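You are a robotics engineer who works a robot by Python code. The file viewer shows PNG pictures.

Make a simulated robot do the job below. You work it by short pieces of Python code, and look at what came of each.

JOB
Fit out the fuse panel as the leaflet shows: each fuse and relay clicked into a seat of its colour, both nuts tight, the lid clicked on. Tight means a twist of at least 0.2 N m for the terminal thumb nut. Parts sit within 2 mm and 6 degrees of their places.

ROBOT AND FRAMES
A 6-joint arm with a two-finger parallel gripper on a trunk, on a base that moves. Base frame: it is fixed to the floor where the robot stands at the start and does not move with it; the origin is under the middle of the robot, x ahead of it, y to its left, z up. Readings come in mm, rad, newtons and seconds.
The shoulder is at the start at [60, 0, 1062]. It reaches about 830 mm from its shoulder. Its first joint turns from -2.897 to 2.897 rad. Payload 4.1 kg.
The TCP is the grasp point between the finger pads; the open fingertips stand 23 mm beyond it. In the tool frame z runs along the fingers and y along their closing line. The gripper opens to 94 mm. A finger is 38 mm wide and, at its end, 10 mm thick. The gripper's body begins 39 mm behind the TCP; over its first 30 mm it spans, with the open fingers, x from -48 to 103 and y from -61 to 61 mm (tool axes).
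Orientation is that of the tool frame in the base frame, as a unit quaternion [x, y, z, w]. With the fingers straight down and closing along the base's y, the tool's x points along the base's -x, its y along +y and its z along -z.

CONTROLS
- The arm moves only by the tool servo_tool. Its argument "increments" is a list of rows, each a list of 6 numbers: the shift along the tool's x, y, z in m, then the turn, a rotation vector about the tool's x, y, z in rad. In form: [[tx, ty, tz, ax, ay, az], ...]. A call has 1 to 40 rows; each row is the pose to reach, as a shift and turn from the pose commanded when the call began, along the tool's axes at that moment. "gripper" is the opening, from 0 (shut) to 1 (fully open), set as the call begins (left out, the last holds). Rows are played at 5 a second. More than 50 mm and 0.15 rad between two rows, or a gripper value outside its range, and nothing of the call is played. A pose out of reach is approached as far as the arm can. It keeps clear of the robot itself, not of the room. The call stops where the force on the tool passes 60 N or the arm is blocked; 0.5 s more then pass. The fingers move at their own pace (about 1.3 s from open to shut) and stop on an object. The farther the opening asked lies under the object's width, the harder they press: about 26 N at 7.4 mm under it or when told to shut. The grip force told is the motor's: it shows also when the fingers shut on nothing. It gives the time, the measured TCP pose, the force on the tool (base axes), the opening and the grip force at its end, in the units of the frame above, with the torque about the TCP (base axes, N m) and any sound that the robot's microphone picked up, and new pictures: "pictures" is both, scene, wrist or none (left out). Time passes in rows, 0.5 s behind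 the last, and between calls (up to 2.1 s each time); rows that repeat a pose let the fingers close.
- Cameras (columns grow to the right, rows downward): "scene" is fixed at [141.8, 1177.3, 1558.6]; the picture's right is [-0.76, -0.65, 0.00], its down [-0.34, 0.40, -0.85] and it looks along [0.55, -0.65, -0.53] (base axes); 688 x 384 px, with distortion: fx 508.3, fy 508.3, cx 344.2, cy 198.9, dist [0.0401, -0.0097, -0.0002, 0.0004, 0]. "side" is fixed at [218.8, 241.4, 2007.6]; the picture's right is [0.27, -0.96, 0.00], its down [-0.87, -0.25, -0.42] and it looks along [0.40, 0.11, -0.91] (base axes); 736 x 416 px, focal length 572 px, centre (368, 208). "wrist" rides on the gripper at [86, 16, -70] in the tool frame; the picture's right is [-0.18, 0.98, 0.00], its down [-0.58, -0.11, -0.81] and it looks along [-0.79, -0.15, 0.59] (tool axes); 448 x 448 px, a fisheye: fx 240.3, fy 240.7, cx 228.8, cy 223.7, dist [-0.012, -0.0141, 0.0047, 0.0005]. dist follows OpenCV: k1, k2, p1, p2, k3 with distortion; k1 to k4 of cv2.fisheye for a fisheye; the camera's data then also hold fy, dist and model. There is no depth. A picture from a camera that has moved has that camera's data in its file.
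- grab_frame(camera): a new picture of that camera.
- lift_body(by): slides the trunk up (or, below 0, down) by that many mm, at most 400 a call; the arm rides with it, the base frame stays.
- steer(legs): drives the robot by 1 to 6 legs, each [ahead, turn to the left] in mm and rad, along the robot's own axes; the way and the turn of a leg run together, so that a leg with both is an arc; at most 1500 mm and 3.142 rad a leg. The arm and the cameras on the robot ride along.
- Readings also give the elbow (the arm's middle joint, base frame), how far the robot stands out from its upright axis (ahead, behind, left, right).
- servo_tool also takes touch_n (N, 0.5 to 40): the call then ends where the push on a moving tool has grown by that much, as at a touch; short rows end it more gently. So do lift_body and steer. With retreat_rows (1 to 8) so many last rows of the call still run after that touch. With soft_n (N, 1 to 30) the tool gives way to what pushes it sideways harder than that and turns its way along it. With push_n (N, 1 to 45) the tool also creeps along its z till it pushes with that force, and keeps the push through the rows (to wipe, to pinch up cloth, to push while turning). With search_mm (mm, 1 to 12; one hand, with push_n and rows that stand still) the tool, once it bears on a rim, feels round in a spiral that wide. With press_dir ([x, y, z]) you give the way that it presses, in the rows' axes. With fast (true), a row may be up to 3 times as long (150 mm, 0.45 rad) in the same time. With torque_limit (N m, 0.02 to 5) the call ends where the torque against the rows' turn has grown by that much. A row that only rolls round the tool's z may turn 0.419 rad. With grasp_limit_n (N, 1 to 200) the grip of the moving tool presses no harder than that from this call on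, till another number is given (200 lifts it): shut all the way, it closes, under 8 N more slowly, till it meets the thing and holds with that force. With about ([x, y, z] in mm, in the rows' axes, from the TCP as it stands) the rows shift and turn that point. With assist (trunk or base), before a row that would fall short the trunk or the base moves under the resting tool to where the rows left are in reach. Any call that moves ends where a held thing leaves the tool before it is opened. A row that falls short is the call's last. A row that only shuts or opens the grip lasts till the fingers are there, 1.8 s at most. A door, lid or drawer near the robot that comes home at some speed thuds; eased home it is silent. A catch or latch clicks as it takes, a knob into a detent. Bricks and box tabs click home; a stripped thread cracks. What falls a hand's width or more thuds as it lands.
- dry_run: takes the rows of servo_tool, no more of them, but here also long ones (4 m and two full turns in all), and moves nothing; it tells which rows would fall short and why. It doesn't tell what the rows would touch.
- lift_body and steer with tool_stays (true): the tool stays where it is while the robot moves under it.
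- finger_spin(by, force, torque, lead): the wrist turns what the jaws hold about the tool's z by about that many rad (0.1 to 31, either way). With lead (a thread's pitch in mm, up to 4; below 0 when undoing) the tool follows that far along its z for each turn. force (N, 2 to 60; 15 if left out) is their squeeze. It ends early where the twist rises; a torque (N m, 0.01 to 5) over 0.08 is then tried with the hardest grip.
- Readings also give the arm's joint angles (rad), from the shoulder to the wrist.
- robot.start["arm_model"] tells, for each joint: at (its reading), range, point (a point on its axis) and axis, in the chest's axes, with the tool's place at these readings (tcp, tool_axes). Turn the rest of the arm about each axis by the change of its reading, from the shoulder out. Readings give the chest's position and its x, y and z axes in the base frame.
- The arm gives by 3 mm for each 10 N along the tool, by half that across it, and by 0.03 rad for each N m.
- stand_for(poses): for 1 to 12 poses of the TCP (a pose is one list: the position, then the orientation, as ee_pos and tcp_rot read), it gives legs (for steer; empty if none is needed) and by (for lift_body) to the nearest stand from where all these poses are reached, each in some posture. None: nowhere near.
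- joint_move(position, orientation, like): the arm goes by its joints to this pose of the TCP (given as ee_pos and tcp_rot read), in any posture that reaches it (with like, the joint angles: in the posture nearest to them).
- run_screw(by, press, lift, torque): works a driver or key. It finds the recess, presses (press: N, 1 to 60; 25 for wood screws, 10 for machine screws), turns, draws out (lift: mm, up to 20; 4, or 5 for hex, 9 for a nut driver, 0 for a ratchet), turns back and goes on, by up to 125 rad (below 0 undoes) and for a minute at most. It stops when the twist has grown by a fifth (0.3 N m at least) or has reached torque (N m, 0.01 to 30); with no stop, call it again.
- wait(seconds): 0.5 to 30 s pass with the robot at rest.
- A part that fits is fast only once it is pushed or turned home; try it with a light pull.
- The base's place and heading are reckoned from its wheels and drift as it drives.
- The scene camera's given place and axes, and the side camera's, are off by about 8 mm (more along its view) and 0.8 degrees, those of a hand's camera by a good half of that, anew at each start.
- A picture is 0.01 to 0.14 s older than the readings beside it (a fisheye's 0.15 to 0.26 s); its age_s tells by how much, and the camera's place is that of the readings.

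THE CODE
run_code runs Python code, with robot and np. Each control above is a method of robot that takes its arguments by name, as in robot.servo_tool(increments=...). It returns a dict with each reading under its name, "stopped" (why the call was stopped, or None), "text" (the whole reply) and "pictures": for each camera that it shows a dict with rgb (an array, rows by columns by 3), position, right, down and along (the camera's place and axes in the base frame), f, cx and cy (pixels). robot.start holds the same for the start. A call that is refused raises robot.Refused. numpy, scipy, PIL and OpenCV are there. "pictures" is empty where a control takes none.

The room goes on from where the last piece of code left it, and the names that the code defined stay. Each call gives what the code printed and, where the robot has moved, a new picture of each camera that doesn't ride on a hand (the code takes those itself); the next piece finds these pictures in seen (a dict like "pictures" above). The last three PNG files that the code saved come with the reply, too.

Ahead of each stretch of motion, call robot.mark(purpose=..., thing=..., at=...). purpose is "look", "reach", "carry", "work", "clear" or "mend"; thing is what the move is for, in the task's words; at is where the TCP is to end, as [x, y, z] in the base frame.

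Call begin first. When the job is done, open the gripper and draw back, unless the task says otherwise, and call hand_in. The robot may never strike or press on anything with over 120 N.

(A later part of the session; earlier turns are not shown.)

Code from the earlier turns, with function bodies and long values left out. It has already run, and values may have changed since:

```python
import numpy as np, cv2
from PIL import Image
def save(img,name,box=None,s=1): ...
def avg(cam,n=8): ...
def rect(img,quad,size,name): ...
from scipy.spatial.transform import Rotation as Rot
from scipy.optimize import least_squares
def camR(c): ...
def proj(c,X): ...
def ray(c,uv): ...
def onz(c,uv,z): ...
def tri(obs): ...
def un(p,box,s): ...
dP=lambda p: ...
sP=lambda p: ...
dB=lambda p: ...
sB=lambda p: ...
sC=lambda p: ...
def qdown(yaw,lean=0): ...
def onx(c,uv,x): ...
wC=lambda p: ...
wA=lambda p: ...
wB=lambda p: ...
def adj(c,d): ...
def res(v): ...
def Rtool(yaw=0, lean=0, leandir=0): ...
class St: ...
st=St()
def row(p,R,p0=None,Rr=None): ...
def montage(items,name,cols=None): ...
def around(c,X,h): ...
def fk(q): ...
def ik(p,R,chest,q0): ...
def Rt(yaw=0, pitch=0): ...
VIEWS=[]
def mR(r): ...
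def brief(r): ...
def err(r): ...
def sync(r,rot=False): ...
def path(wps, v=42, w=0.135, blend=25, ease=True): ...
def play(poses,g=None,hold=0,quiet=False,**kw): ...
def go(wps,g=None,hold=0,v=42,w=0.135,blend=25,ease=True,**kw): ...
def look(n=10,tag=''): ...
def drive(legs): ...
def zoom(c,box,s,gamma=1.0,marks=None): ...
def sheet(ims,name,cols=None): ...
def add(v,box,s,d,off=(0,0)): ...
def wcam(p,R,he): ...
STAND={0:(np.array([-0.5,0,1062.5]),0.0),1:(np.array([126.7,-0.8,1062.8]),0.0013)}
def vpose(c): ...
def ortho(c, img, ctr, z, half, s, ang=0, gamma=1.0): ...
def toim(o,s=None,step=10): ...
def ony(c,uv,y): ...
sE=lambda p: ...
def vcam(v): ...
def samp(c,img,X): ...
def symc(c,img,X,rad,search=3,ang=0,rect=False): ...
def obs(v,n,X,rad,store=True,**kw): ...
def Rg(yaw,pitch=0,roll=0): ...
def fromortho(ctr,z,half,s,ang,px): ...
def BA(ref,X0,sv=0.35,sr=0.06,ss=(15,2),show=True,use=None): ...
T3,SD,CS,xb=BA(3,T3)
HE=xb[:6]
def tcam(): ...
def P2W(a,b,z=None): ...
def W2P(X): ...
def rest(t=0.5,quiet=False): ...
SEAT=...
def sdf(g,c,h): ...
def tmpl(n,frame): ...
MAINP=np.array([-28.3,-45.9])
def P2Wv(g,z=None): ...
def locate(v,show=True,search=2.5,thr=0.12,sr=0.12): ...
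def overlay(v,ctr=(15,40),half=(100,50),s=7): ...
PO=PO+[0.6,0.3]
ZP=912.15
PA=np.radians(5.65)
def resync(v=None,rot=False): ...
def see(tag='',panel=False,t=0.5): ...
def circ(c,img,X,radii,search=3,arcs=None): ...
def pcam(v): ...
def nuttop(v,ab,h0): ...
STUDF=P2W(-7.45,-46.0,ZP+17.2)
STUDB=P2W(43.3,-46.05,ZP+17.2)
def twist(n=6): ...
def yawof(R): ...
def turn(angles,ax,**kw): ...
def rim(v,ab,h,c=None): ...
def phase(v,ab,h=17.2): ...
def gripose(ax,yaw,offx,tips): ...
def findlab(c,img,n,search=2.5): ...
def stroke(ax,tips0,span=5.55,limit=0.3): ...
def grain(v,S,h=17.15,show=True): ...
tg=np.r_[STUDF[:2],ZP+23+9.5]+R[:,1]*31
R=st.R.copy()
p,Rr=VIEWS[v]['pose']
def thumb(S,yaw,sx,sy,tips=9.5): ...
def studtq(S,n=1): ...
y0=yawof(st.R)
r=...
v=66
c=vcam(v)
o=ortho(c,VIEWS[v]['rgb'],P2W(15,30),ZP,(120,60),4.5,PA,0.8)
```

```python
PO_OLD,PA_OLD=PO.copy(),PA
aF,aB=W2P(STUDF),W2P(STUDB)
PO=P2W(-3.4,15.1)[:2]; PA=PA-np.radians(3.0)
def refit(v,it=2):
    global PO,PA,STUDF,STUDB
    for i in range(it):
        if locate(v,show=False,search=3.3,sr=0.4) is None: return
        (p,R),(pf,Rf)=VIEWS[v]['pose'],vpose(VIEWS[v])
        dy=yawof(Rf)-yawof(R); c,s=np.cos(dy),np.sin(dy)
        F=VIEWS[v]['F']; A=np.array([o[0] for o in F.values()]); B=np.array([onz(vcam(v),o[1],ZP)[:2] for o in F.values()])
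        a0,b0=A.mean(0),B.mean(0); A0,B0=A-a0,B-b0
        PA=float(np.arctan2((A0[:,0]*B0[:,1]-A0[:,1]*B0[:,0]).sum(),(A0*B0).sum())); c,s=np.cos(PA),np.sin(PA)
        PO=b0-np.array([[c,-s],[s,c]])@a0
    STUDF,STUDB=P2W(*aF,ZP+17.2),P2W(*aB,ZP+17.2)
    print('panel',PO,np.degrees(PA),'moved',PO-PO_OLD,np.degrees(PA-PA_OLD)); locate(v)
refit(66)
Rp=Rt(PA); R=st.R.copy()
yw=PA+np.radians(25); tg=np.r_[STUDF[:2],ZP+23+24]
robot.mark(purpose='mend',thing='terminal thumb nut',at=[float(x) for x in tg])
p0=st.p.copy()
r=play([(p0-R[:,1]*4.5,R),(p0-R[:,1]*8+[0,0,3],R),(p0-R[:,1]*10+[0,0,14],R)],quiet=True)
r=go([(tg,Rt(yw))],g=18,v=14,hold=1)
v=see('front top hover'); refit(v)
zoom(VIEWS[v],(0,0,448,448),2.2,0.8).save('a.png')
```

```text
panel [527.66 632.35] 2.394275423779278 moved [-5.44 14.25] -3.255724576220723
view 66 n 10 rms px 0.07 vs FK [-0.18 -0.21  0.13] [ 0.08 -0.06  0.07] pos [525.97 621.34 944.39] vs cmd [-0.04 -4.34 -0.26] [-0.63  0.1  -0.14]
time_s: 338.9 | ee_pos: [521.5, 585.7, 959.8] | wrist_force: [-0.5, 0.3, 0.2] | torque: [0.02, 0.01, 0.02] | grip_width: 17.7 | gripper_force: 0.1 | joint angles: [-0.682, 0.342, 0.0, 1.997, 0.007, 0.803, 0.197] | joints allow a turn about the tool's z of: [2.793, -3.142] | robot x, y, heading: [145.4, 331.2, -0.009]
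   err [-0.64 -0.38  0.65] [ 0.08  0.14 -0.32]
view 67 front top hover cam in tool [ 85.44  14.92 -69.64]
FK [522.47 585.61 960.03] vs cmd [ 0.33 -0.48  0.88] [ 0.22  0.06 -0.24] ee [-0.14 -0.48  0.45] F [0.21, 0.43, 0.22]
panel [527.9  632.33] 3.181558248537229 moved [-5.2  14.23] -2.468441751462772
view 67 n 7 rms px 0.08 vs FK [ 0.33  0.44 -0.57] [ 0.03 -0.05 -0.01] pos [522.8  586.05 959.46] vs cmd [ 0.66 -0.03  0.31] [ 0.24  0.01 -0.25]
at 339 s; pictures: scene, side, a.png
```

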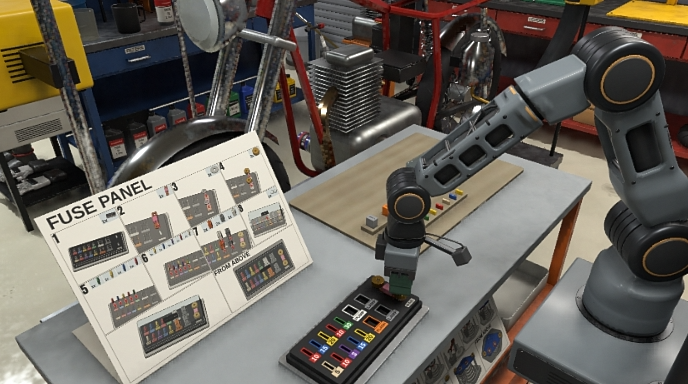

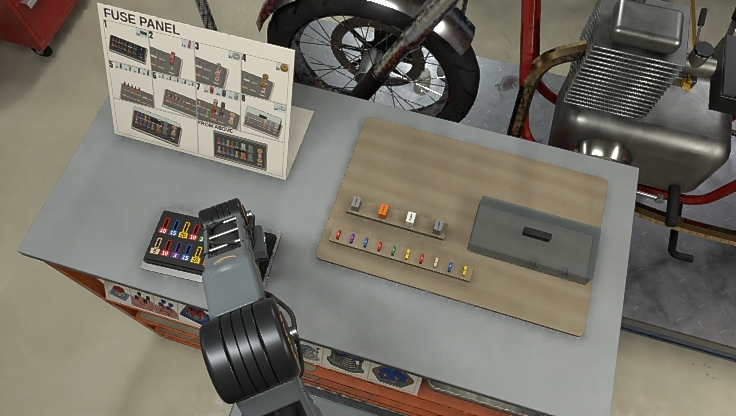

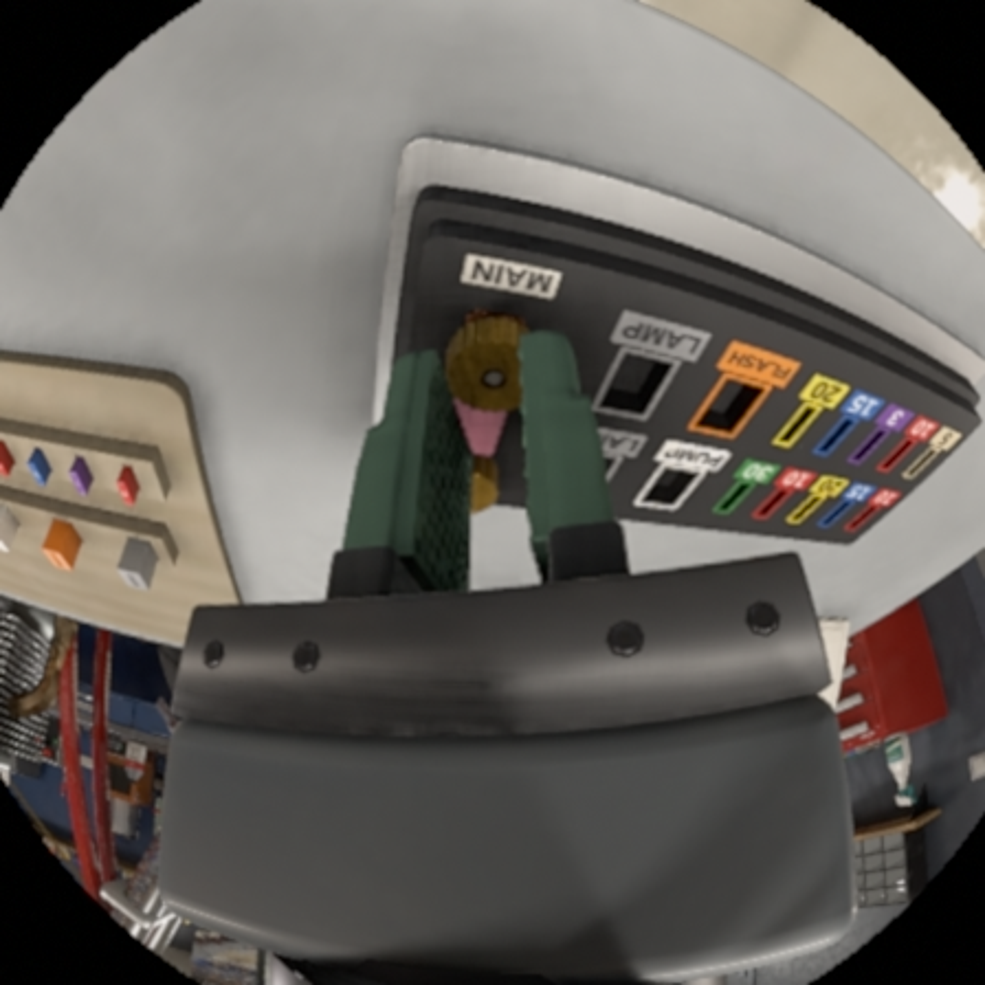

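```python
Rp=Rt(PA); resync()
top=np.r_[STUDF[:2],ZP+23+17.15]; R=st.R.copy(); y0=yawof(R)
robot.mark(purpose='work',thing='terminal thumb nut',at=[float(x) for x in top])
def deep(top,d): return top+np.array([-1.5,0.7,0])*min(max(d,0),20)/20-[0,0,d]
r=play([(deep(top,d),R) for d in (-3.5,-0.5,3,9,15,20)],hold=2)
F=r['mean force'][2]; d=20+(52.5-F)*20/F; print('depth',d); assert 18<d<28
r=play([(deep(top,d),R)]+[(deep(top,d),Rt(y0-a)) for a in (0.1,0.24,0.38,0.52)])
print('twist',r['torque'][2])
c=look(n=5,tag='top press'); v=len(VIEWS)-1; locate(v,search=3.3); p,Rr=VIEWS[v]['pose']; print('stud in tool',Rr.T@(STUDF-p))
zoom(VIEWS[v],(120,100,330,310),4,0.8).save('a.png')
```

```text
time_s: 341.1 | ee_pos: [520.8, 585.5, 952.3] | wrist_force: [-0.7, -3.9, 45.5] | mean force: [-1.39, -3.87, 46.01] | torque: [-0.21, 0.01, -0.02] | grip_width: 18.2 | gripper_force: 0.8 | joint angles: [-0.684, 0.361, 0.0, 2.0, 0.0, 0.77, 0.206] | joints allow a turn about the tool's z of: [2.793, -3.142] | robot x, y, heading: [145.4, 331.2, -0.009]
   err [-0.71 -1.19 20.  ] [ 0.52 -0.7  -0.21]
depth 22.821125842208218
time_s: 342.5 | ee_pos: [522.6, 586.0, 952.9] | wrist_force: [6.5, -6.7, 55.7] | torque: [-0.31, 0.12, 0.28] | grip_width: 18.4 | gripper_force: 2.0 | joint angles: [-0.684, 0.365, 0.0, 1.993, -0.003, 0.77, 0.716] | joints allow a turn about the tool's z of: [2.269, -3.665] | robot x, y, heading: [145.5, 331.2, -0.009]
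   err [ 1.09 -0.69 23.42] [ 0.44 -0.81  0.34]
twist 0.28
view 68 top press cam in tool [ 85.05  15.78 -69.46]
too few labels ['MAIN']
Traceback (most recent call last):
  File "code102", line 9, in <module>
    c=look(n=5,tag='top press'); v=len(VIEWS)-1; locate(v,search=3.3); p,Rr=VIEWS[v]['pose']; print('stud in tool',Rr.T@(STUDF-p))
                                                                            ~~~~~~~~^^^^^^^^
KeyError: 'pose'
at 343 s; pictures: scene, side
```

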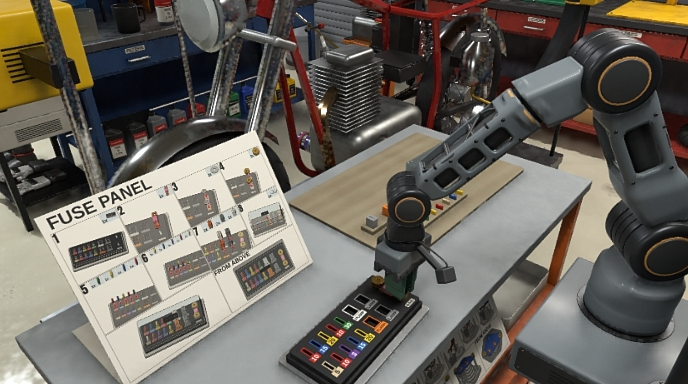

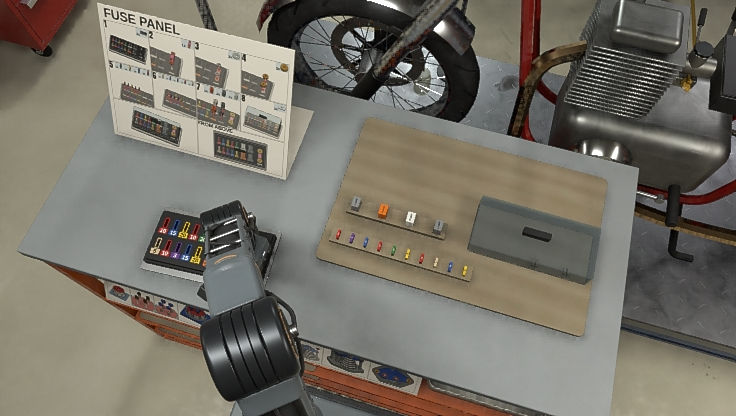

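```python
r=rest(0.5)
c=look(n=5,tag='top press'); v=len(VIEWS)-1; locate(v,search=6,sr=0.5)
o=ortho(vcam(v),VIEWS[v]['rgb'],P2W(15,30),ZP,(120,60),4.5,PA,0.8); toim(o,4.5).save('b.png')
zoom(VIEWS[v],(0,0,448,448),2.2,0.8).save('a.png')
```

```text
time_s: 343.0 | ee_pos: [522.6, 586.0, 952.8] | wrist_force: [6.5, -6.5, 55.0] | mean force: [6.96, -6.54, 54.64] | torque: [-0.37, 0.16, 0.19] | grip_width: 18.4 | gripper_force: 1.5 | joint angles: [-0.684, 0.365, 0.0, 1.993, -0.005, 0.771, 0.719] | robot x, y, heading: [145.5, 331.2, -0.009]
view 69 top press cam in tool [ 84.56  16.97 -69.94]
view 69 n 10 rms px 0.07 vs FK [-0.27 -1.58  0.89] [ 0.21 -0.28  0.13] pos [525.31 586.49 952.09] vs cmd [ 3.8  -0.19 22.61] [ 0.51 -0.97  0.34]
at 343 s; pictures: scene, side, b.png, a.png
```

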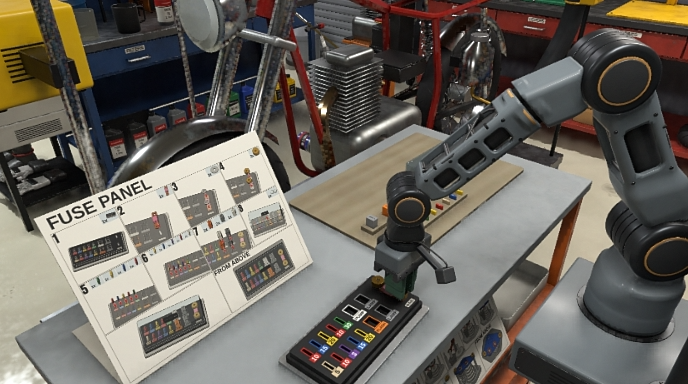

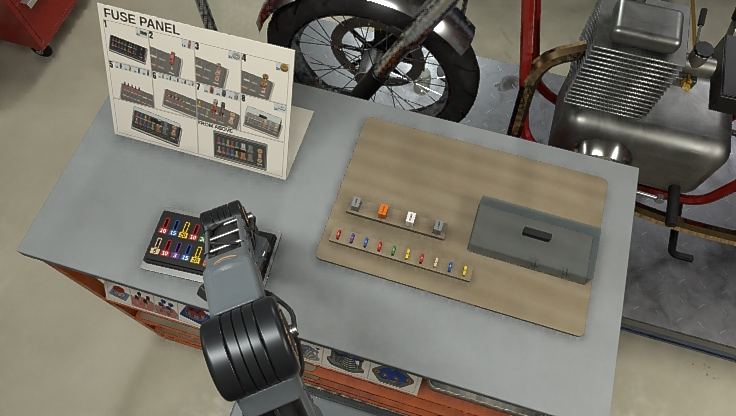

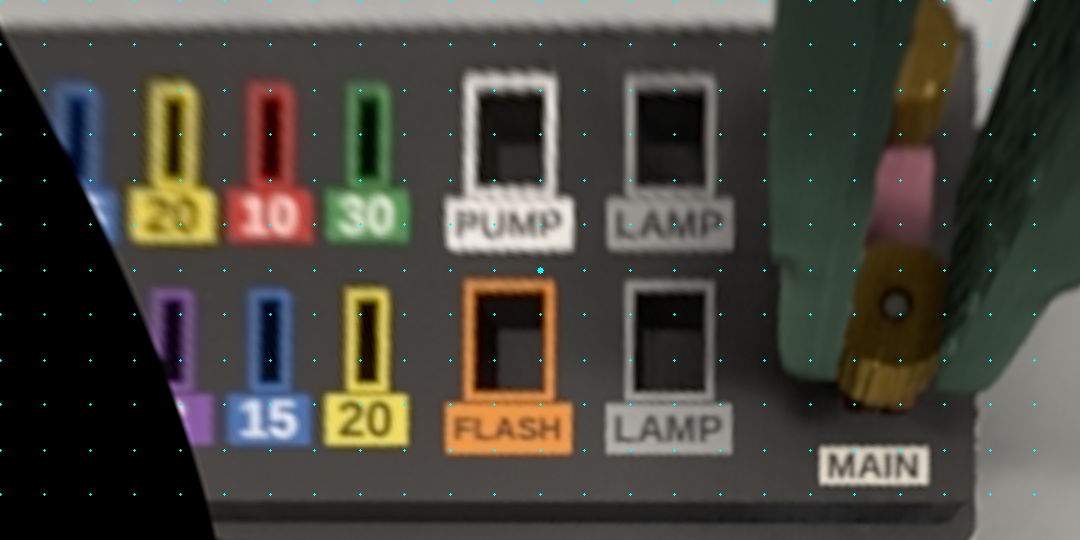

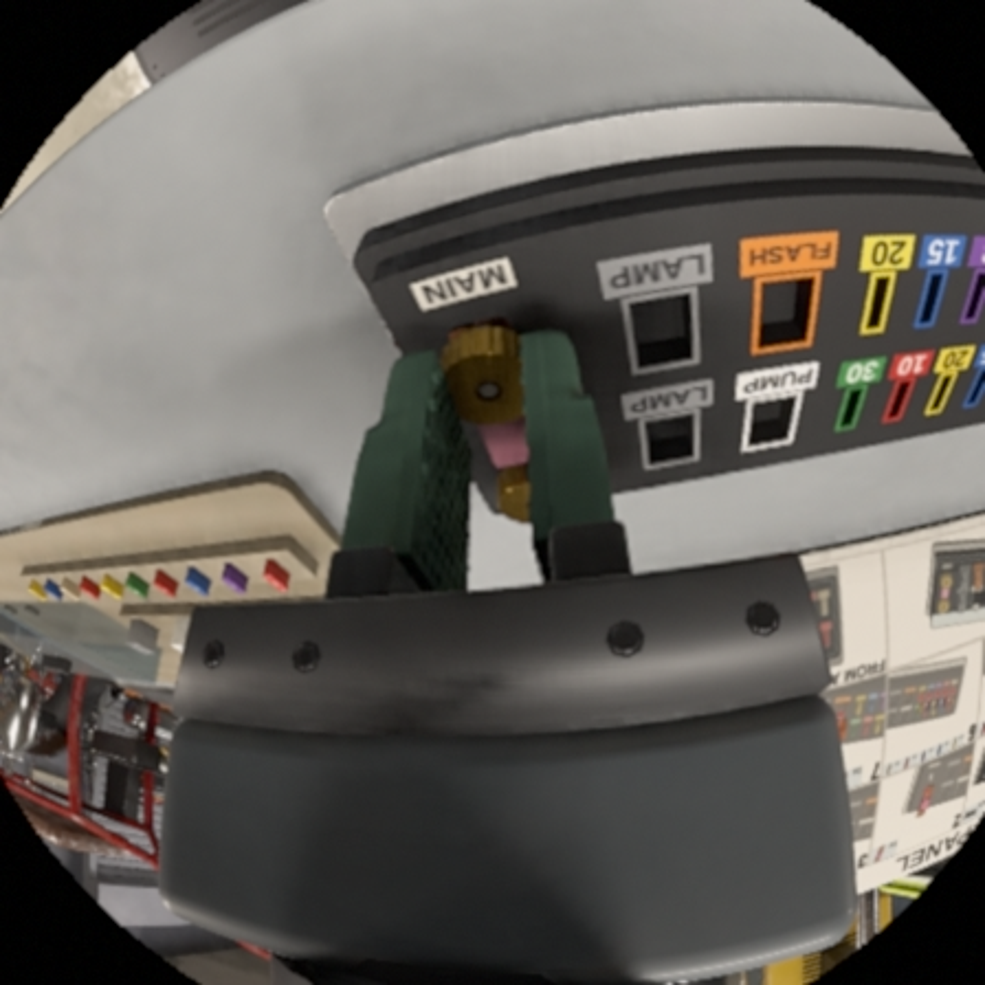

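```python
topB=np.r_[STUDB[:2],ZP+23+17.15]
robot.mark(purpose='reach',thing='terminal thumb nut',at=[float(x) for x in topB])
R=st.R.copy(); yw=PA+np.radians(15)
ps=[(deep(top,12),R),(deep(top,1),R)]
p0,R0_=st.p.copy(),st.R.copy(); st.p=ps[-1][0].copy()
ps+=path([(top+[0,0,9],R),(topB+[0,0,7],Rt(yw))],v=20,blend=6); st.p=p0
r=play(ps)
v=see('back top hover',True)
zoom(VIEWS[v],(0,0,448,448),2.2,0.8).save('a.png')
```

```text
time_s: 344.8 | ee_pos: [573.2, 588.6, 959.5] | wrist_force: [-0.4, 0.6, -0.6] | torque: [0.03, 0.01, 0.0] | grip_width: 17.5 | gripper_force: 0.0 | joint angles: [-0.616, 0.456, 0.0, 1.819, 0.007, 0.871, 0.291] | joints allow a turn about the tool's z of: [2.618, -3.316] | robot x, y, heading: [145.4, 331.2, -0.009]
   err [-0.49 -0.15  0.2 ] [ 0.17  0.38 -0.24]
view 70 back top hover cam in tool [ 85.57  14.77 -70.25]
view 70 n 10 rms px 0.08 vs FK [1.08 0.59 0.16] [ 0.03 -0.08  0.02] pos [573.89 589.16 959.27] vs cmd [ 0.2   0.41 -0.03] [ 0.03  0.3  -0.22]
at 345 s; pictures: scene, side, a.png
```

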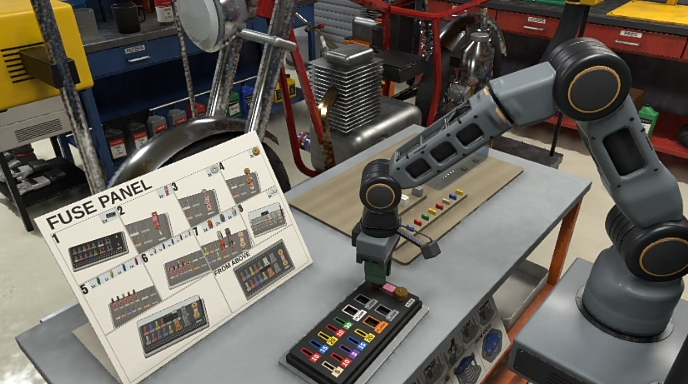

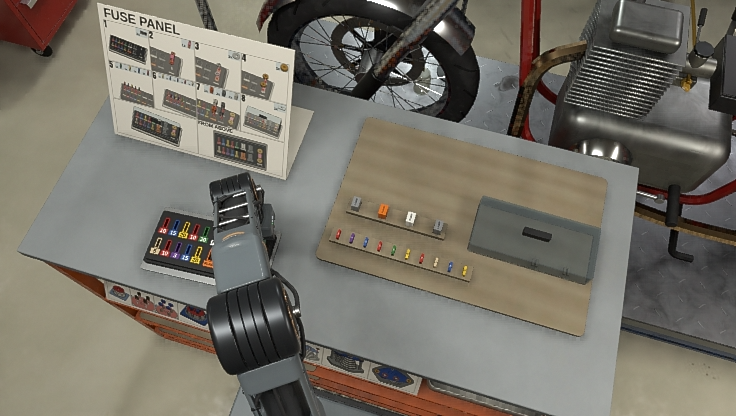

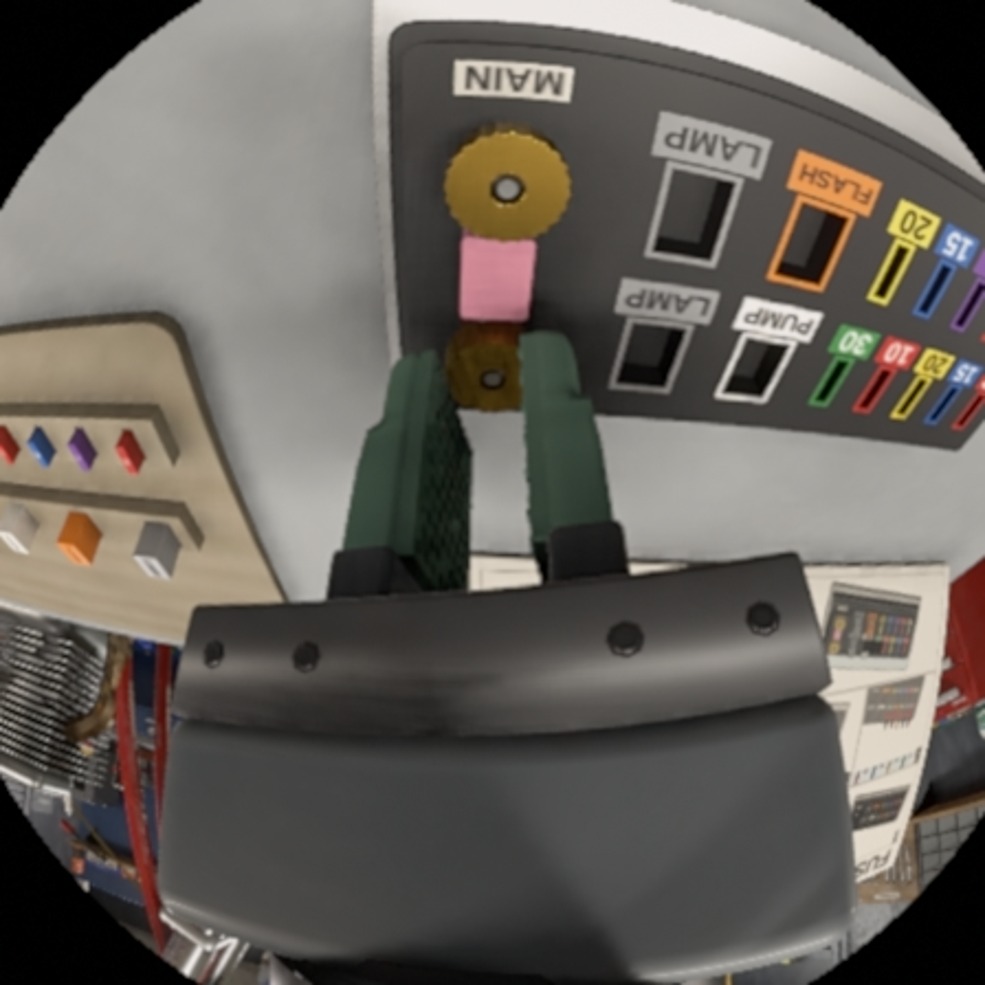

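```python
resync(); top=topB; R=st.R.copy(); y0=yawof(R)
robot.mark(purpose='work',thing='terminal thumb nut',at=[float(x) for x in top])
def deep(top,d): return top+np.array([-2.5,0.3,0])*min(max(d,0),20)/20-[0,0,d]
r=play([(deep(top,d),R) for d in (-3.5,-0.5,3,9,15,20)],hold=2)
F=r['mean force'][2]; d=20+(52.0-F)*20/F; print('depth',d); assert 18<d<31
r=play([(deep(top,d),R)]+[(deep(top,d),Rt(y0-a)) for a in (0.1,0.24,0.38,0.52)])
print('twist',r['torque'][2])
```

```text
time_s: 347.0 | ee_pos: [571.5, 587.9, 951.2] | wrist_force: [1.3, -4.2, 45.8] | mean force: [1.95, -4.02, 45.17] | torque: [-0.18, -0.06, 0.0] | grip_width: 17.5 | gripper_force: 0.0 | joint angles: [-0.62, 0.468, 0.0, 1.831, -0.002, 0.834, 0.302] | joints allow a turn about the tool's z of: [2.618, -3.316] | robot x, y, heading: [145.4, 331.2, -0.009]
   err [ 0.31 -1.15 18.9 ] [ 0.33 -0.64 -0.35]
depth 23.024131060438343
time_s: 348.4 | ee_pos: [573.3, 588.0, 952.0] | wrist_force: [3.4, -4.7, 52.5] | torque: [-0.09, 0.0, 0.33] | grip_width: 16.5 | gripper_force: 0.1 | joint angles: [-0.616, 0.469, 0.0, 1.826, 0.0, 0.834, 0.805] | joints allow a turn about the tool's z of: [2.094, -3.84] | robot x, y, heading: [145.5, 331.2, -0.009]
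   err [ 2.11 -1.05 22.72] [ 0.51 -0.63  0.25]
twist 0.33
at 348 s; pictures: scene, side
```

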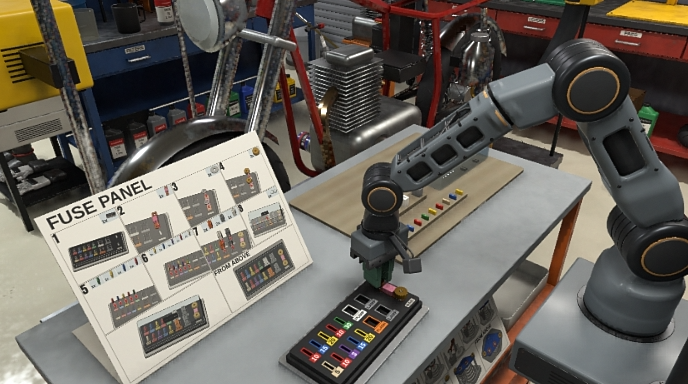

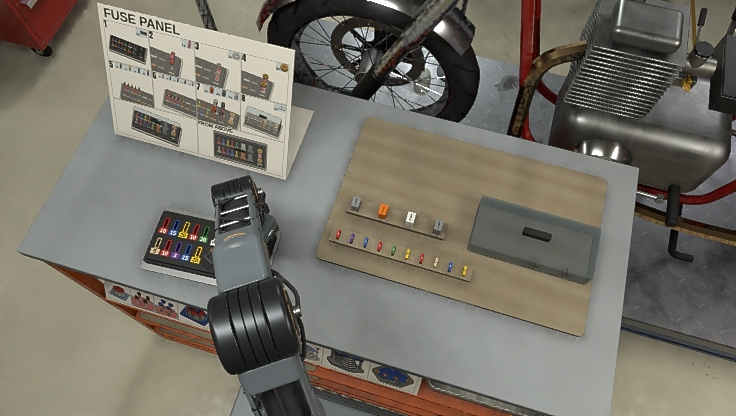

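```python
FX=np.array([[642.9,436.0]])+np.arange(10)[:,None]*(np.array([636.7,166.9])-[642.9,436.0])/9
RY=np.radians(-1.3); Rr=Rt(RY); ZF=908.5
hov=np.r_[FX[0],ZF+23+8]
robot.mark(purpose='reach',thing='red 10 fuse',at=[float(FX[0,0]),float(FX[0,1]),ZF+23-7])
R=st.R.copy()
ps=[(deep(top,12),R),(deep(top,1),R)]
p0=st.p.copy(); st.p=ps[-1][0].copy()
ps+=path([(top+[0,0,14],R),(np.r_[0.5*(top[:2]+FX[0]),968],Rr),(hov+[0,0,16],Rr),(hov,Rr)],v=32,blend=14); st.p=p0
r=play(ps,hold=1)
v=see('F0 hover')
zoom(VIEWS[v],(0,0,448,448),2.2,0.8).save('a.png')
zoom(VIEWS[v],(130,110,320,250),6,0.8).save('b.png')
print({k:np.round(T3[k],1) for k in T3})
```

```text
time_s: 350.8 | ee_pos: [641.8, 433.5, 937.8] | wrist_force: [-0.8, 0.2, 0.1] | torque: [-0.01, 0.01, 0.0] | grip_width: 17.8 | gripper_force: 0.0 | joint angles: [-0.236, 0.492, 0.0, 1.836, 0.01, 0.815, 0.251] | joints allow a turn about the tool's z of: [2.618, -3.142] | robot x, y, heading: [145.4, 331.2, -0.009]
   err [-1.1 -2.5 -1.7] [ 0.35  0.23 -0.3 ]
view 71 F0 hover cam in tool [ 87.05  15.7  -70.35]
FK [641.69 434.76 938.53] vs cmd [-1.21 -1.24 -0.97] [ 0.39  0.17 -0.27] ee [-1.1 -2.2 -1.6] F [-0.31, -0.22, 0.07]
{'b10': array([562.6, 777.3, 913. ]), 'b15': array([564.7, 755.7, 913. ]), 'b20': array([567.8, 733.4, 913. ]), 'b10b': array([569.6, 711.6, 913. ]), 'b30': array([571.6, 689.7, 913. ]), 'f5': array([517.8, 772.7, 913. ]), 'f10': array([519.8, 751.1, 913. ]), 'f3': array([521.9, 729.2, 913. ]), 'f15': array([524., 707., 913.]), 'f20': array([526.1, 685.2, 913. ]), 'pump': array([574.9, 657.9, 913. ]), 'lampb': array([578.1, 622.2, 913. ]), 'flash': array([529.4, 653.3, 913. ]), 'lampf': array([532.5, 617.8, 913. ]), 'studb_top': array([579.9, 576.4, 929.8]), 'studb_bot': array([580.3, 574.8, 909.3]), 'studf_top':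 array([529.4, 571.6, 929.8]), 'studf_bot': array([530.3, 568.9, 909.3]), 'main': array([852.3, 361. , 900.9]), 'mh1': array([842.5, 385.4, 889.7]), 'wash1': array([822.1, 195.9, 890.5]), 'wash2': array([625.1, 124.2, 890.6]), 'nut1': array([757.8, 411.4, 902.6]), 'nut2': array([912. , -47.5, 902.5]), 'r1': array([717.1, 420.2, 921.9]), 'r2': array([715.4, 360.4, 922. ]), 'r3': array([714.6, 300.3, 921.9]), 'r4': array([712.8, 240.7, 921.9]), 'F0': array([642.6, 436.6, 909. ]), 'F9': array([636.4, 167.7, 909. ]), 'handle': array([740.7,  45.8, 942.9]), 'tablec': array([ 991.1, -160.8,  879. ]), 'tablef': array([ 414.3, -150.7,  879. ]), 'mh2': array([861.4, 337.6, 889.8]), 'nut2b': array([789., 283., 902.])}
at 351 s; pictures: scene, side, a.png, b.png
```

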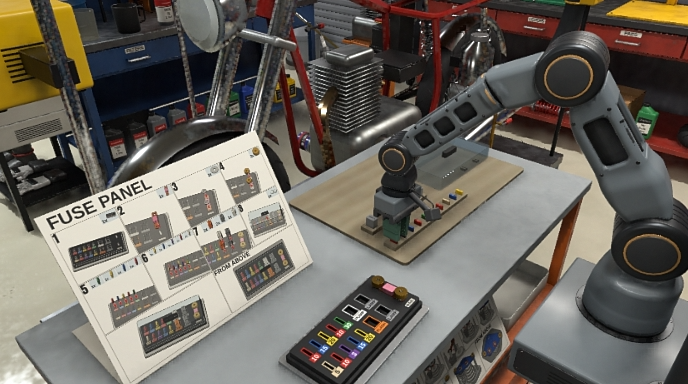

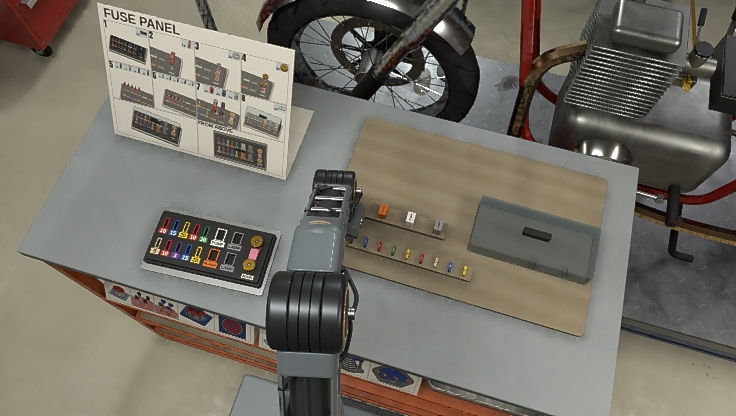

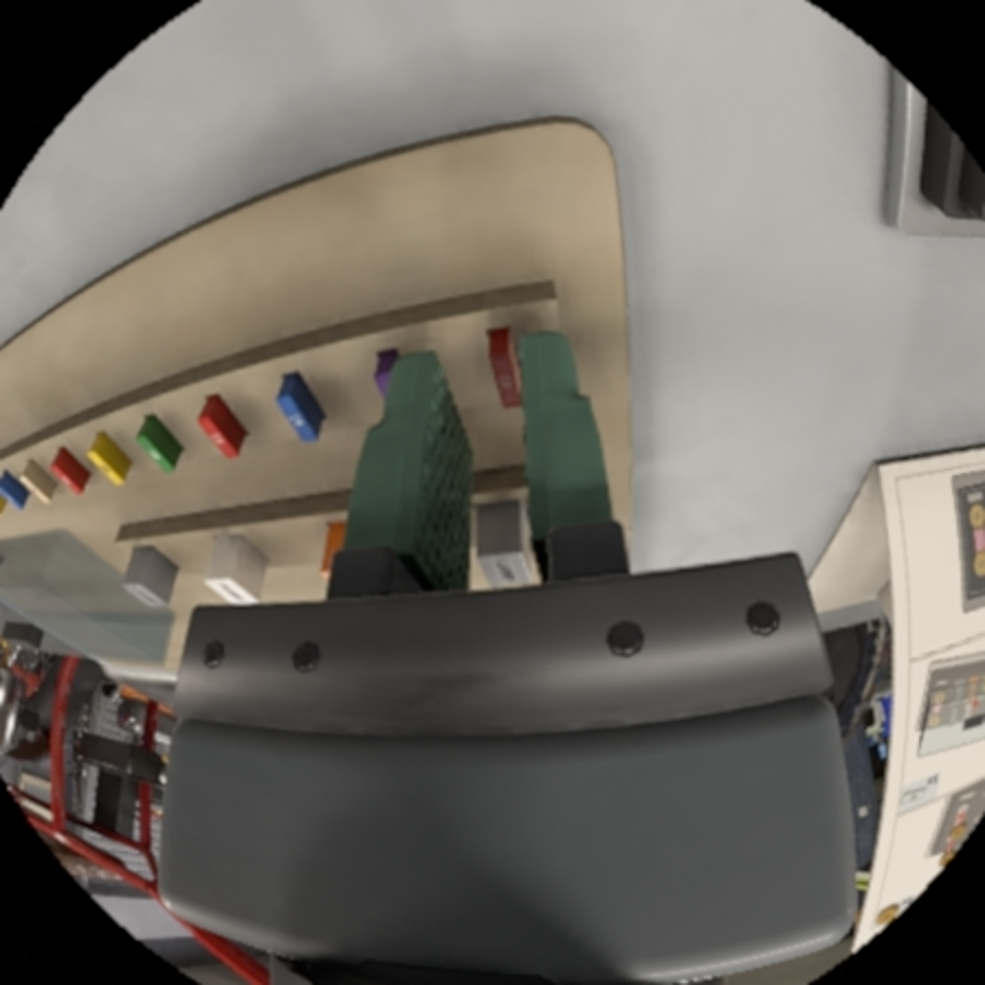

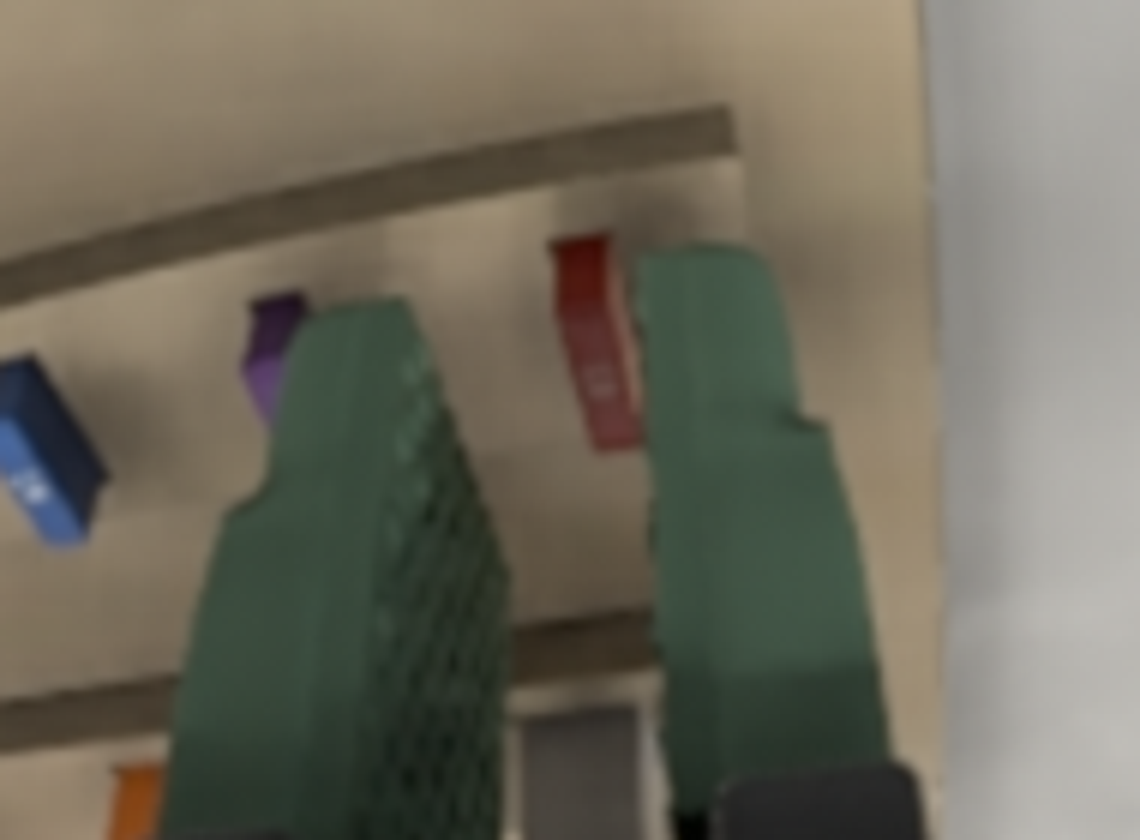

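```python
from scipy.ndimage import map_coordinates
def boxedges(ctr,half,R,cam,n=7,trim=0.18,skip=()):
    # sample points and edge directions on the visible edges of a box
    P=[];D=[];T=[]; cl=R.T@(cam-ctr)
    for ax in range(3):
        o=[i for i in range(3) if i!=ax]
        for s0 in (-1,1):
            for s1 in (-1,1):
                v0=s0*cl[o[0]]>half[o[0]]; v1=s1*cl[o[1]]>half[o[1]]
                if not(v0 or v1): continue
                if (ax,s0,s1) in skip: continue
                m=max(2,int(min(n,half[ax]*2/1.3)))
                for t in np.linspace(-1+2*trim,1-2*trim,m):
                    q=np.zeros(3); q[ax]=t*half[ax]; q[o[0]]=s0*half[o[0]]; q[o[1]]=s1*half[o[1]]
                    P.append(q/half); T.append((ax,s0,s1,v0 and v1))
    return np.array(P),T
def hidden(X,p,R,gw,mg=1.2):
    c=tcam()['position']; Xt=(X-p)@R; d=Xt-c; hid=np.zeros(len(X),bool); w=gw/2
    B=[]
    for s in (-1,1):
        for (y1,z0,z1) in ((10.5,4,23),(14.5,-45,6)):
            ys=sorted([s*(w-0.2),s*(w+y1+mg)]); B.append((np.array([-18.5-mg,ys[0],z0]),np.array([18.5+mg,ys[1],z1+mg])))
    B.append((np.array([-48,-70,-120.]),np.array([33,70,-37.])))
    for lo,hi in B:
        t0=(lo-c)/d; t1=(hi-c)/d; a=np.minimum(t0,t1).max(1); b=np.maximum(t0,t1).min(1); hid|=(a<b)&(a<0.985)&(b>0)
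    return hid
def edgesearch(img,uv,nr,rad=2.0,ming=4):
    s=np.arange(-rad-1,rad+1.01,0.2); pts=uv[:,None,:]+s[None,:,None]*nr[:,None,:]
    g=np.power(np.clip(img,1,255)/255,0.8).astype(np.float32)*255
    I=cv2.remap(g,pts[...,0].astype(np.float32),pts[...,1].astype(np.float32),cv2.INTER_CUBIC)
    G=np.linalg.norm(I[:,6:]-I[:,:-6],axis=2); sc=s[3:-3]; G2=G*np.exp(-0.5*(sc/(rad*1.1))**2)
    i=np.argmax(G2,1); off=np.zeros(len(uv)); ok=np.zeros(len(uv),bool)
    for k in range(len(uv)):
        j=i[k]
        while 0<j<len(sc)-1 and G[k,j+1]>G[k,j]: j+=1
        while 0<j<len(sc)-1 and G[k,j-1]>G[k,j]: j-=1
        if 1<j<len(sc)-2 and G[k,j]>ming:
            w=np.clip(G[k,max(0,j-4):j+5]-0.7*G[k,j],0,None); off[k]=(w*sc[max(0,j-4):j+5]).sum()/w.sum(); ok[k]=True
    return off,ok,G.max(1)
def boxfit(items,x0,prior,rads=(2.5,1.6,1.2),draw=None):
    # items: list of (view,pose,fn(x)->(ctr,half,R),skip)
    x=np.array(x0,float); x00=x.copy()
    for rad in rads:
        O=[]
        for v,(p,R),fn,skip in items:
            c=wcam(p,R,HE); ctr,half,Rb=fn(x); Q,T=boxedges(ctr,half,Rb,c['position'],skip=skip)
            if not len(Q): continue
            X=ctr+(Q*half)@Rb.T; D=np.array([Rb[:,t[0]] for t in T]); uv=proj(c,X); tg=proj(c,X+0.2*D)-uv; tg/=np.linalg.norm(tg,axis=1)[:,None]; nr=np.c_[-tg[:,1],tg[:,0]]
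            off,ok,G=edgesearch(VIEWS[v]['rgb'],uv,nr,rad)
            ok&=~hidden(X,p,R,VIEWS[v]['gw'])&(np.hypot(uv[:,0]-228.8,uv[:,1]-223.7)<250)&(uv.min(1)>3)&(uv.max(1)<444)
            if ok.any(): O.append((c,fn,Q[ok],(uv+off[:,None]*nr)[ok],nr[ok],v,np.clip(G[ok]/20,0.3,1)))
        def res(x):
            out=[]
            for c,fn,Q,U,nr,v,w in O:
                ctr,half,Rb=fn(x); out.append(((proj(c,ctr+(Q*half)@Rb.T)-U)*nr).sum(1)*w/0.3)
            return np.r_[np.concatenate(out),(x-x00)/prior]
        r=least_squares(res,x,loss='soft_l1',f_scale=1.0,x_scale=prior); x=r.x
    n=len(r.fun)-len(x); sd=np.sqrt(np.diag(np.linalg.inv(r.jac.T@r.jac)))
    boxfit.O=O; boxfit.sd=sd; boxfit.rms=float(np.sqrt((r.fun[:n]**2).mean())*.3); boxfit.n=n
    return x
def wire(v,pose,boxes,box,s,gamma=0.8,pts=True):
    c=wcam(*pose,HE); im=np.array(zoom(VIEWS[v],box,s,gamma)); f=lambda uv:np.round((((uv-np.array(box[:2])+.5)*s-.5)*16)).astype(np.int32)
    for ctr,half,Rb in boxes:
        Q,T=boxedges(ctr,half,Rb,c['position'],n=2,trim=0)
        U=f(proj(c,ctr+(Q*half)@Rb.T))
        for i in range(0,len(U),2): cv2.line(im,tuple(int(t) for t in U[i]),tuple(int(t) for t in U[i+1]),(0,255,255),1,cv2.LINE_AA,4)
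    return Image.fromarray(im)
Rz=lambda a:Rot.from_euler('z',a).as_matrix()
# x: x0,y0,yaw(deg),L,W,ztop,zbot,pitch
def rackf(i):
    def fn(x):
        R=Rz(np.radians(x[2])); return np.array([x[0],x[1],(x[5]+x[6])/2])-R[:,1]*x[7]*i,np.array([x[3],x[4],x[5]-x[6]])/2,R
    return fn
v=71; ps=vpose(VIEWS[v])
x=boxfit([(v,ps,rackf(i),()) for i in (0,1,2,3,4,5,6)],[642.9,436.5,-1.3,19,5,908.5,898,30],np.array([3,3,1,2,1,3,3,0.01]),rads=(3,2.5,1.6,1.2))
print(x,boxfit.sd,boxfit.rms,boxfit.n)
wire(v,ps,[rackf(i)(x) for i in range(8)],(10,130,260,240),5).save('a.png')
```

```text
[642.26 437.79  -1.31  18.2    4.73 908.99 899.02  30.  ] [0.12 0.05 0.05 0.08 0.06 0.07 0.09 0.01] 0.42710873473192495 286
at 351 s; pictures: a.png
```

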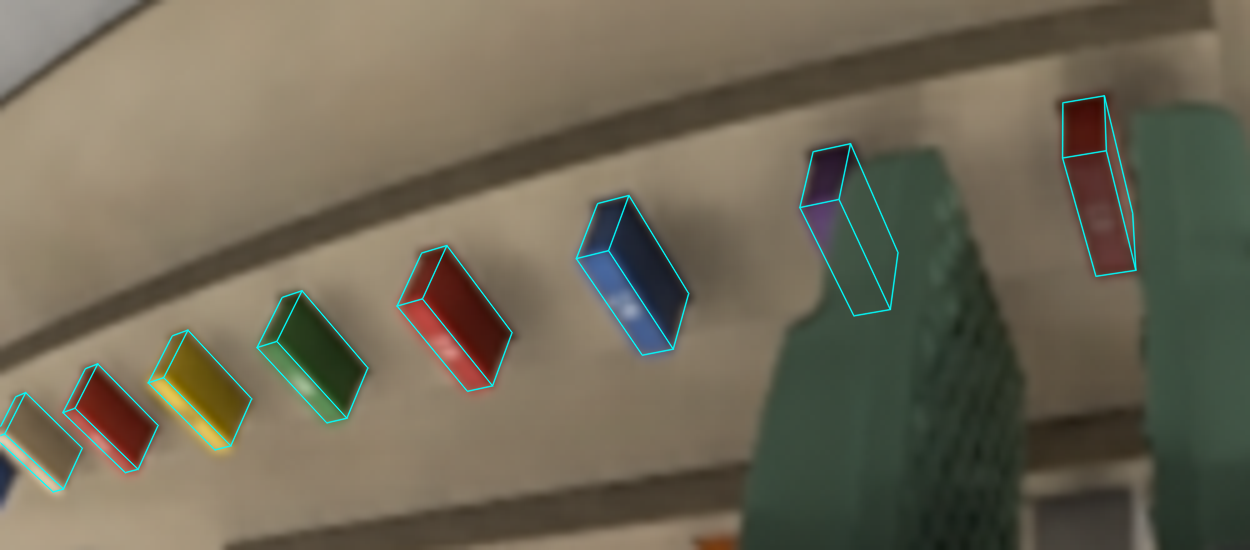

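```python
RK=x.copy(); ZF=909.0; ZR=899.0; FL,FW=18.3,4.8
resync(); tg=np.r_[RK[:2],ZF+23-6.5]
r=play([(np.r_[st.p[:2]+0.6*(tg[:2]-st.p[:2]),st.p[2]-3],Rr),(np.r_[tg[:2],tg[2]+5.5],Rr),(np.r_[tg[:2],tg[2]+1.5],Rr),(tg,Rr)],g=13,hold=1)
v=see('F0 straddle'); ps=vpose(VIEWS[v])
x=boxfit([(v,ps,rackf(i),()) for i in (0,2,3,4,5)],RK,np.array([2,2,.3,.01,.01,1,1,0.01]))
print(x,boxfit.rms,'F0 in tool',ps[1].T@(np.r_[x[:2],x[5]]-ps[0]))
wire(v,ps,[rackf(i)(x) for i in range(8)],(10,130,260,240),5).save('a.png')
```

```text
time_s: 352.4 | ee_pos: [641.5, 438.0, 926.4] | wrist_force: [0.0, 0.5, 0.4] | torque: [0.03, 0.02, 0.01] | grip_width: 12.7 | gripper_force: 0.0 | joint angles: [-0.244, 0.52, 0.0, 1.836, 0.01, 0.787, 0.26] | joints allow a turn about the tool's z of: [2.618, -3.142] | robot x, y, heading: [145.4, 331.2, -0.009]
   err [-0.76  0.21  0.9 ] [ 0.35  0.23 -0.42]
view 72 F0 straddle cam in tool [ 85.09  15.88 -69.56]
FK [642.23 438.08 925.93] vs cmd [-0.03  0.29  0.43] [ 0.38  0.17 -0.4 ] ee [-0.76  0.51  0.7 ] F [0.04, -0.29, -0.03]
[641.98 437.61  -1.25  18.2    4.73 909.06 899.18  30.  ] 0.37286656836297666 F0 in tool [ 0.19 -0.59 16.87]
at 353 s; pictures: scene, side, a.png
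```

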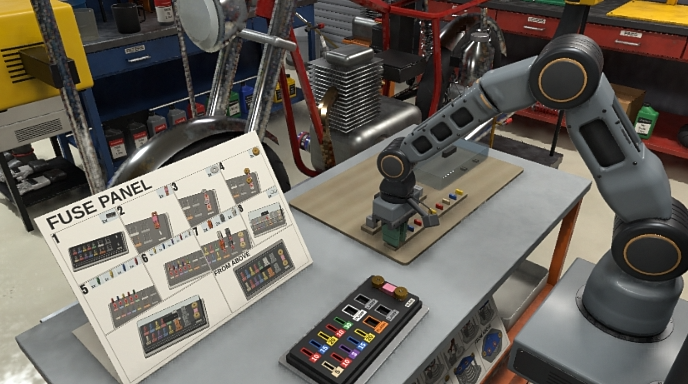

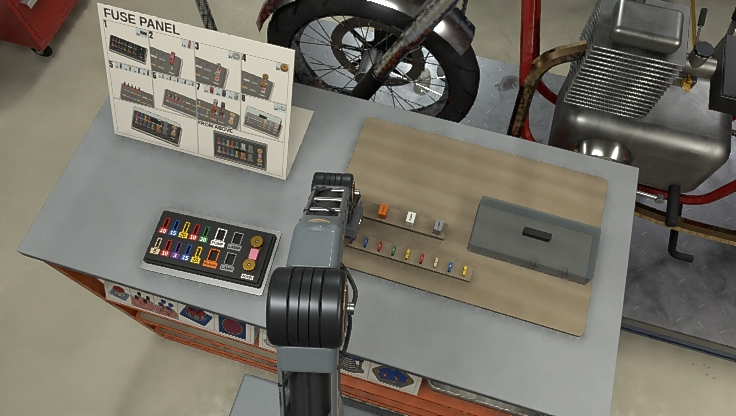

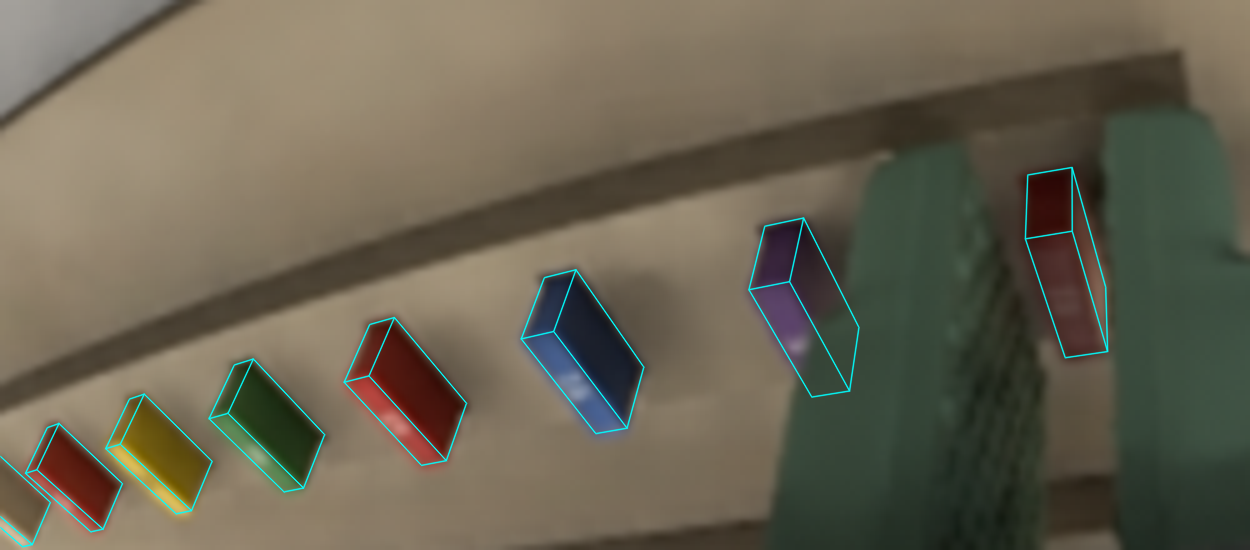

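```python
INH=np.array([0.19,-0.3,16.87]); RK[:2]=0.5*(RK[:2]+x[:2])
resync(); st.p-=[0,0,0]  # tracked pose = measured pose
r=play([(st.p,st.R)],g=0)
Rp=Rt(PA); seat=P2W(*SEAT['b10'])
robot.mark(purpose='carry',thing='red 10 fuse',at=[float(seat[0]),float(seat[1]),ZP+26])
p0=st.p.copy()
ps=[(p0+[0,0,d],st.R) for d in (2,7,15)]
st.p=ps[-1][0].copy(); hov=np.r_[seat[:2],ZP+44]
ps+=path([(p0+[0,0,52],st.R),(np.r_[P2W(46,-40)[:2],985],Rp),(np.r_[P2W(46,140)[:2],975],Rp),(hov,Rp)],v=40,blend=20); st.p=p0
r=play(ps,hold=1)
v=see('b10 hover',True)
zoom(VIEWS[v],(0,0,448,448),2.2,0.8).save('a.png')
zoom(VIEWS[v],(170,120,280,210),10,0.7).save('b.png')
```

```text
time_s: 353.7 | ee_pos: [641.5, 438.0, 926.5] | wrist_force: [-0.5, -0.4, 0.9] | mean force: [-0.15, -0.36, 0.35] | torque: [-0.04, 0.0, 0.01] | grip_width: 4.2 | gripper_force: 25.5 | joint angles: [-0.244, 0.52, 0.0, 1.836, 0.009, 0.789, 0.26] | joints allow a turn about the tool's z of: [2.618, -3.142] | robot x, y, heading: [145.4, 331.2, -0.009]
   err [-0.73 -0.08  0.57] [ 0.46  0.11 -0.42]
time_s: 357.1 | ee_pos: [565.1, 790.7, 956.7] | wrist_force: [0.0, -0.1, -0.8] | torque: [0.0, 0.02, 0.02] | grip_width: 4.1 | gripper_force: 25.8 | joint angles: [-0.911, 0.867, 0.0, 1.119, 0.002, 1.155, 0.852] | joints allow a turn about the tool's z of: [2.094, -3.84] | robot x, y, heading: [145.4, 331.2, -0.009]
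   err [-0.07  0.06  0.55] [ 0.11  0.12 -0.09]
view 73 b10 hover cam in tool [ 84.8   16.   -71.03]
view 73 n 12 rms px 0.06 vs FK [0.64 0.99 0.12] [0.1  0.02 0.23] pos [566.28 791.12 956.91] vs cmd [1.11 0.47 0.76] [0.14 0.12 0.12]
at 358 s; pictures: scene, side, a.png, b.png
```

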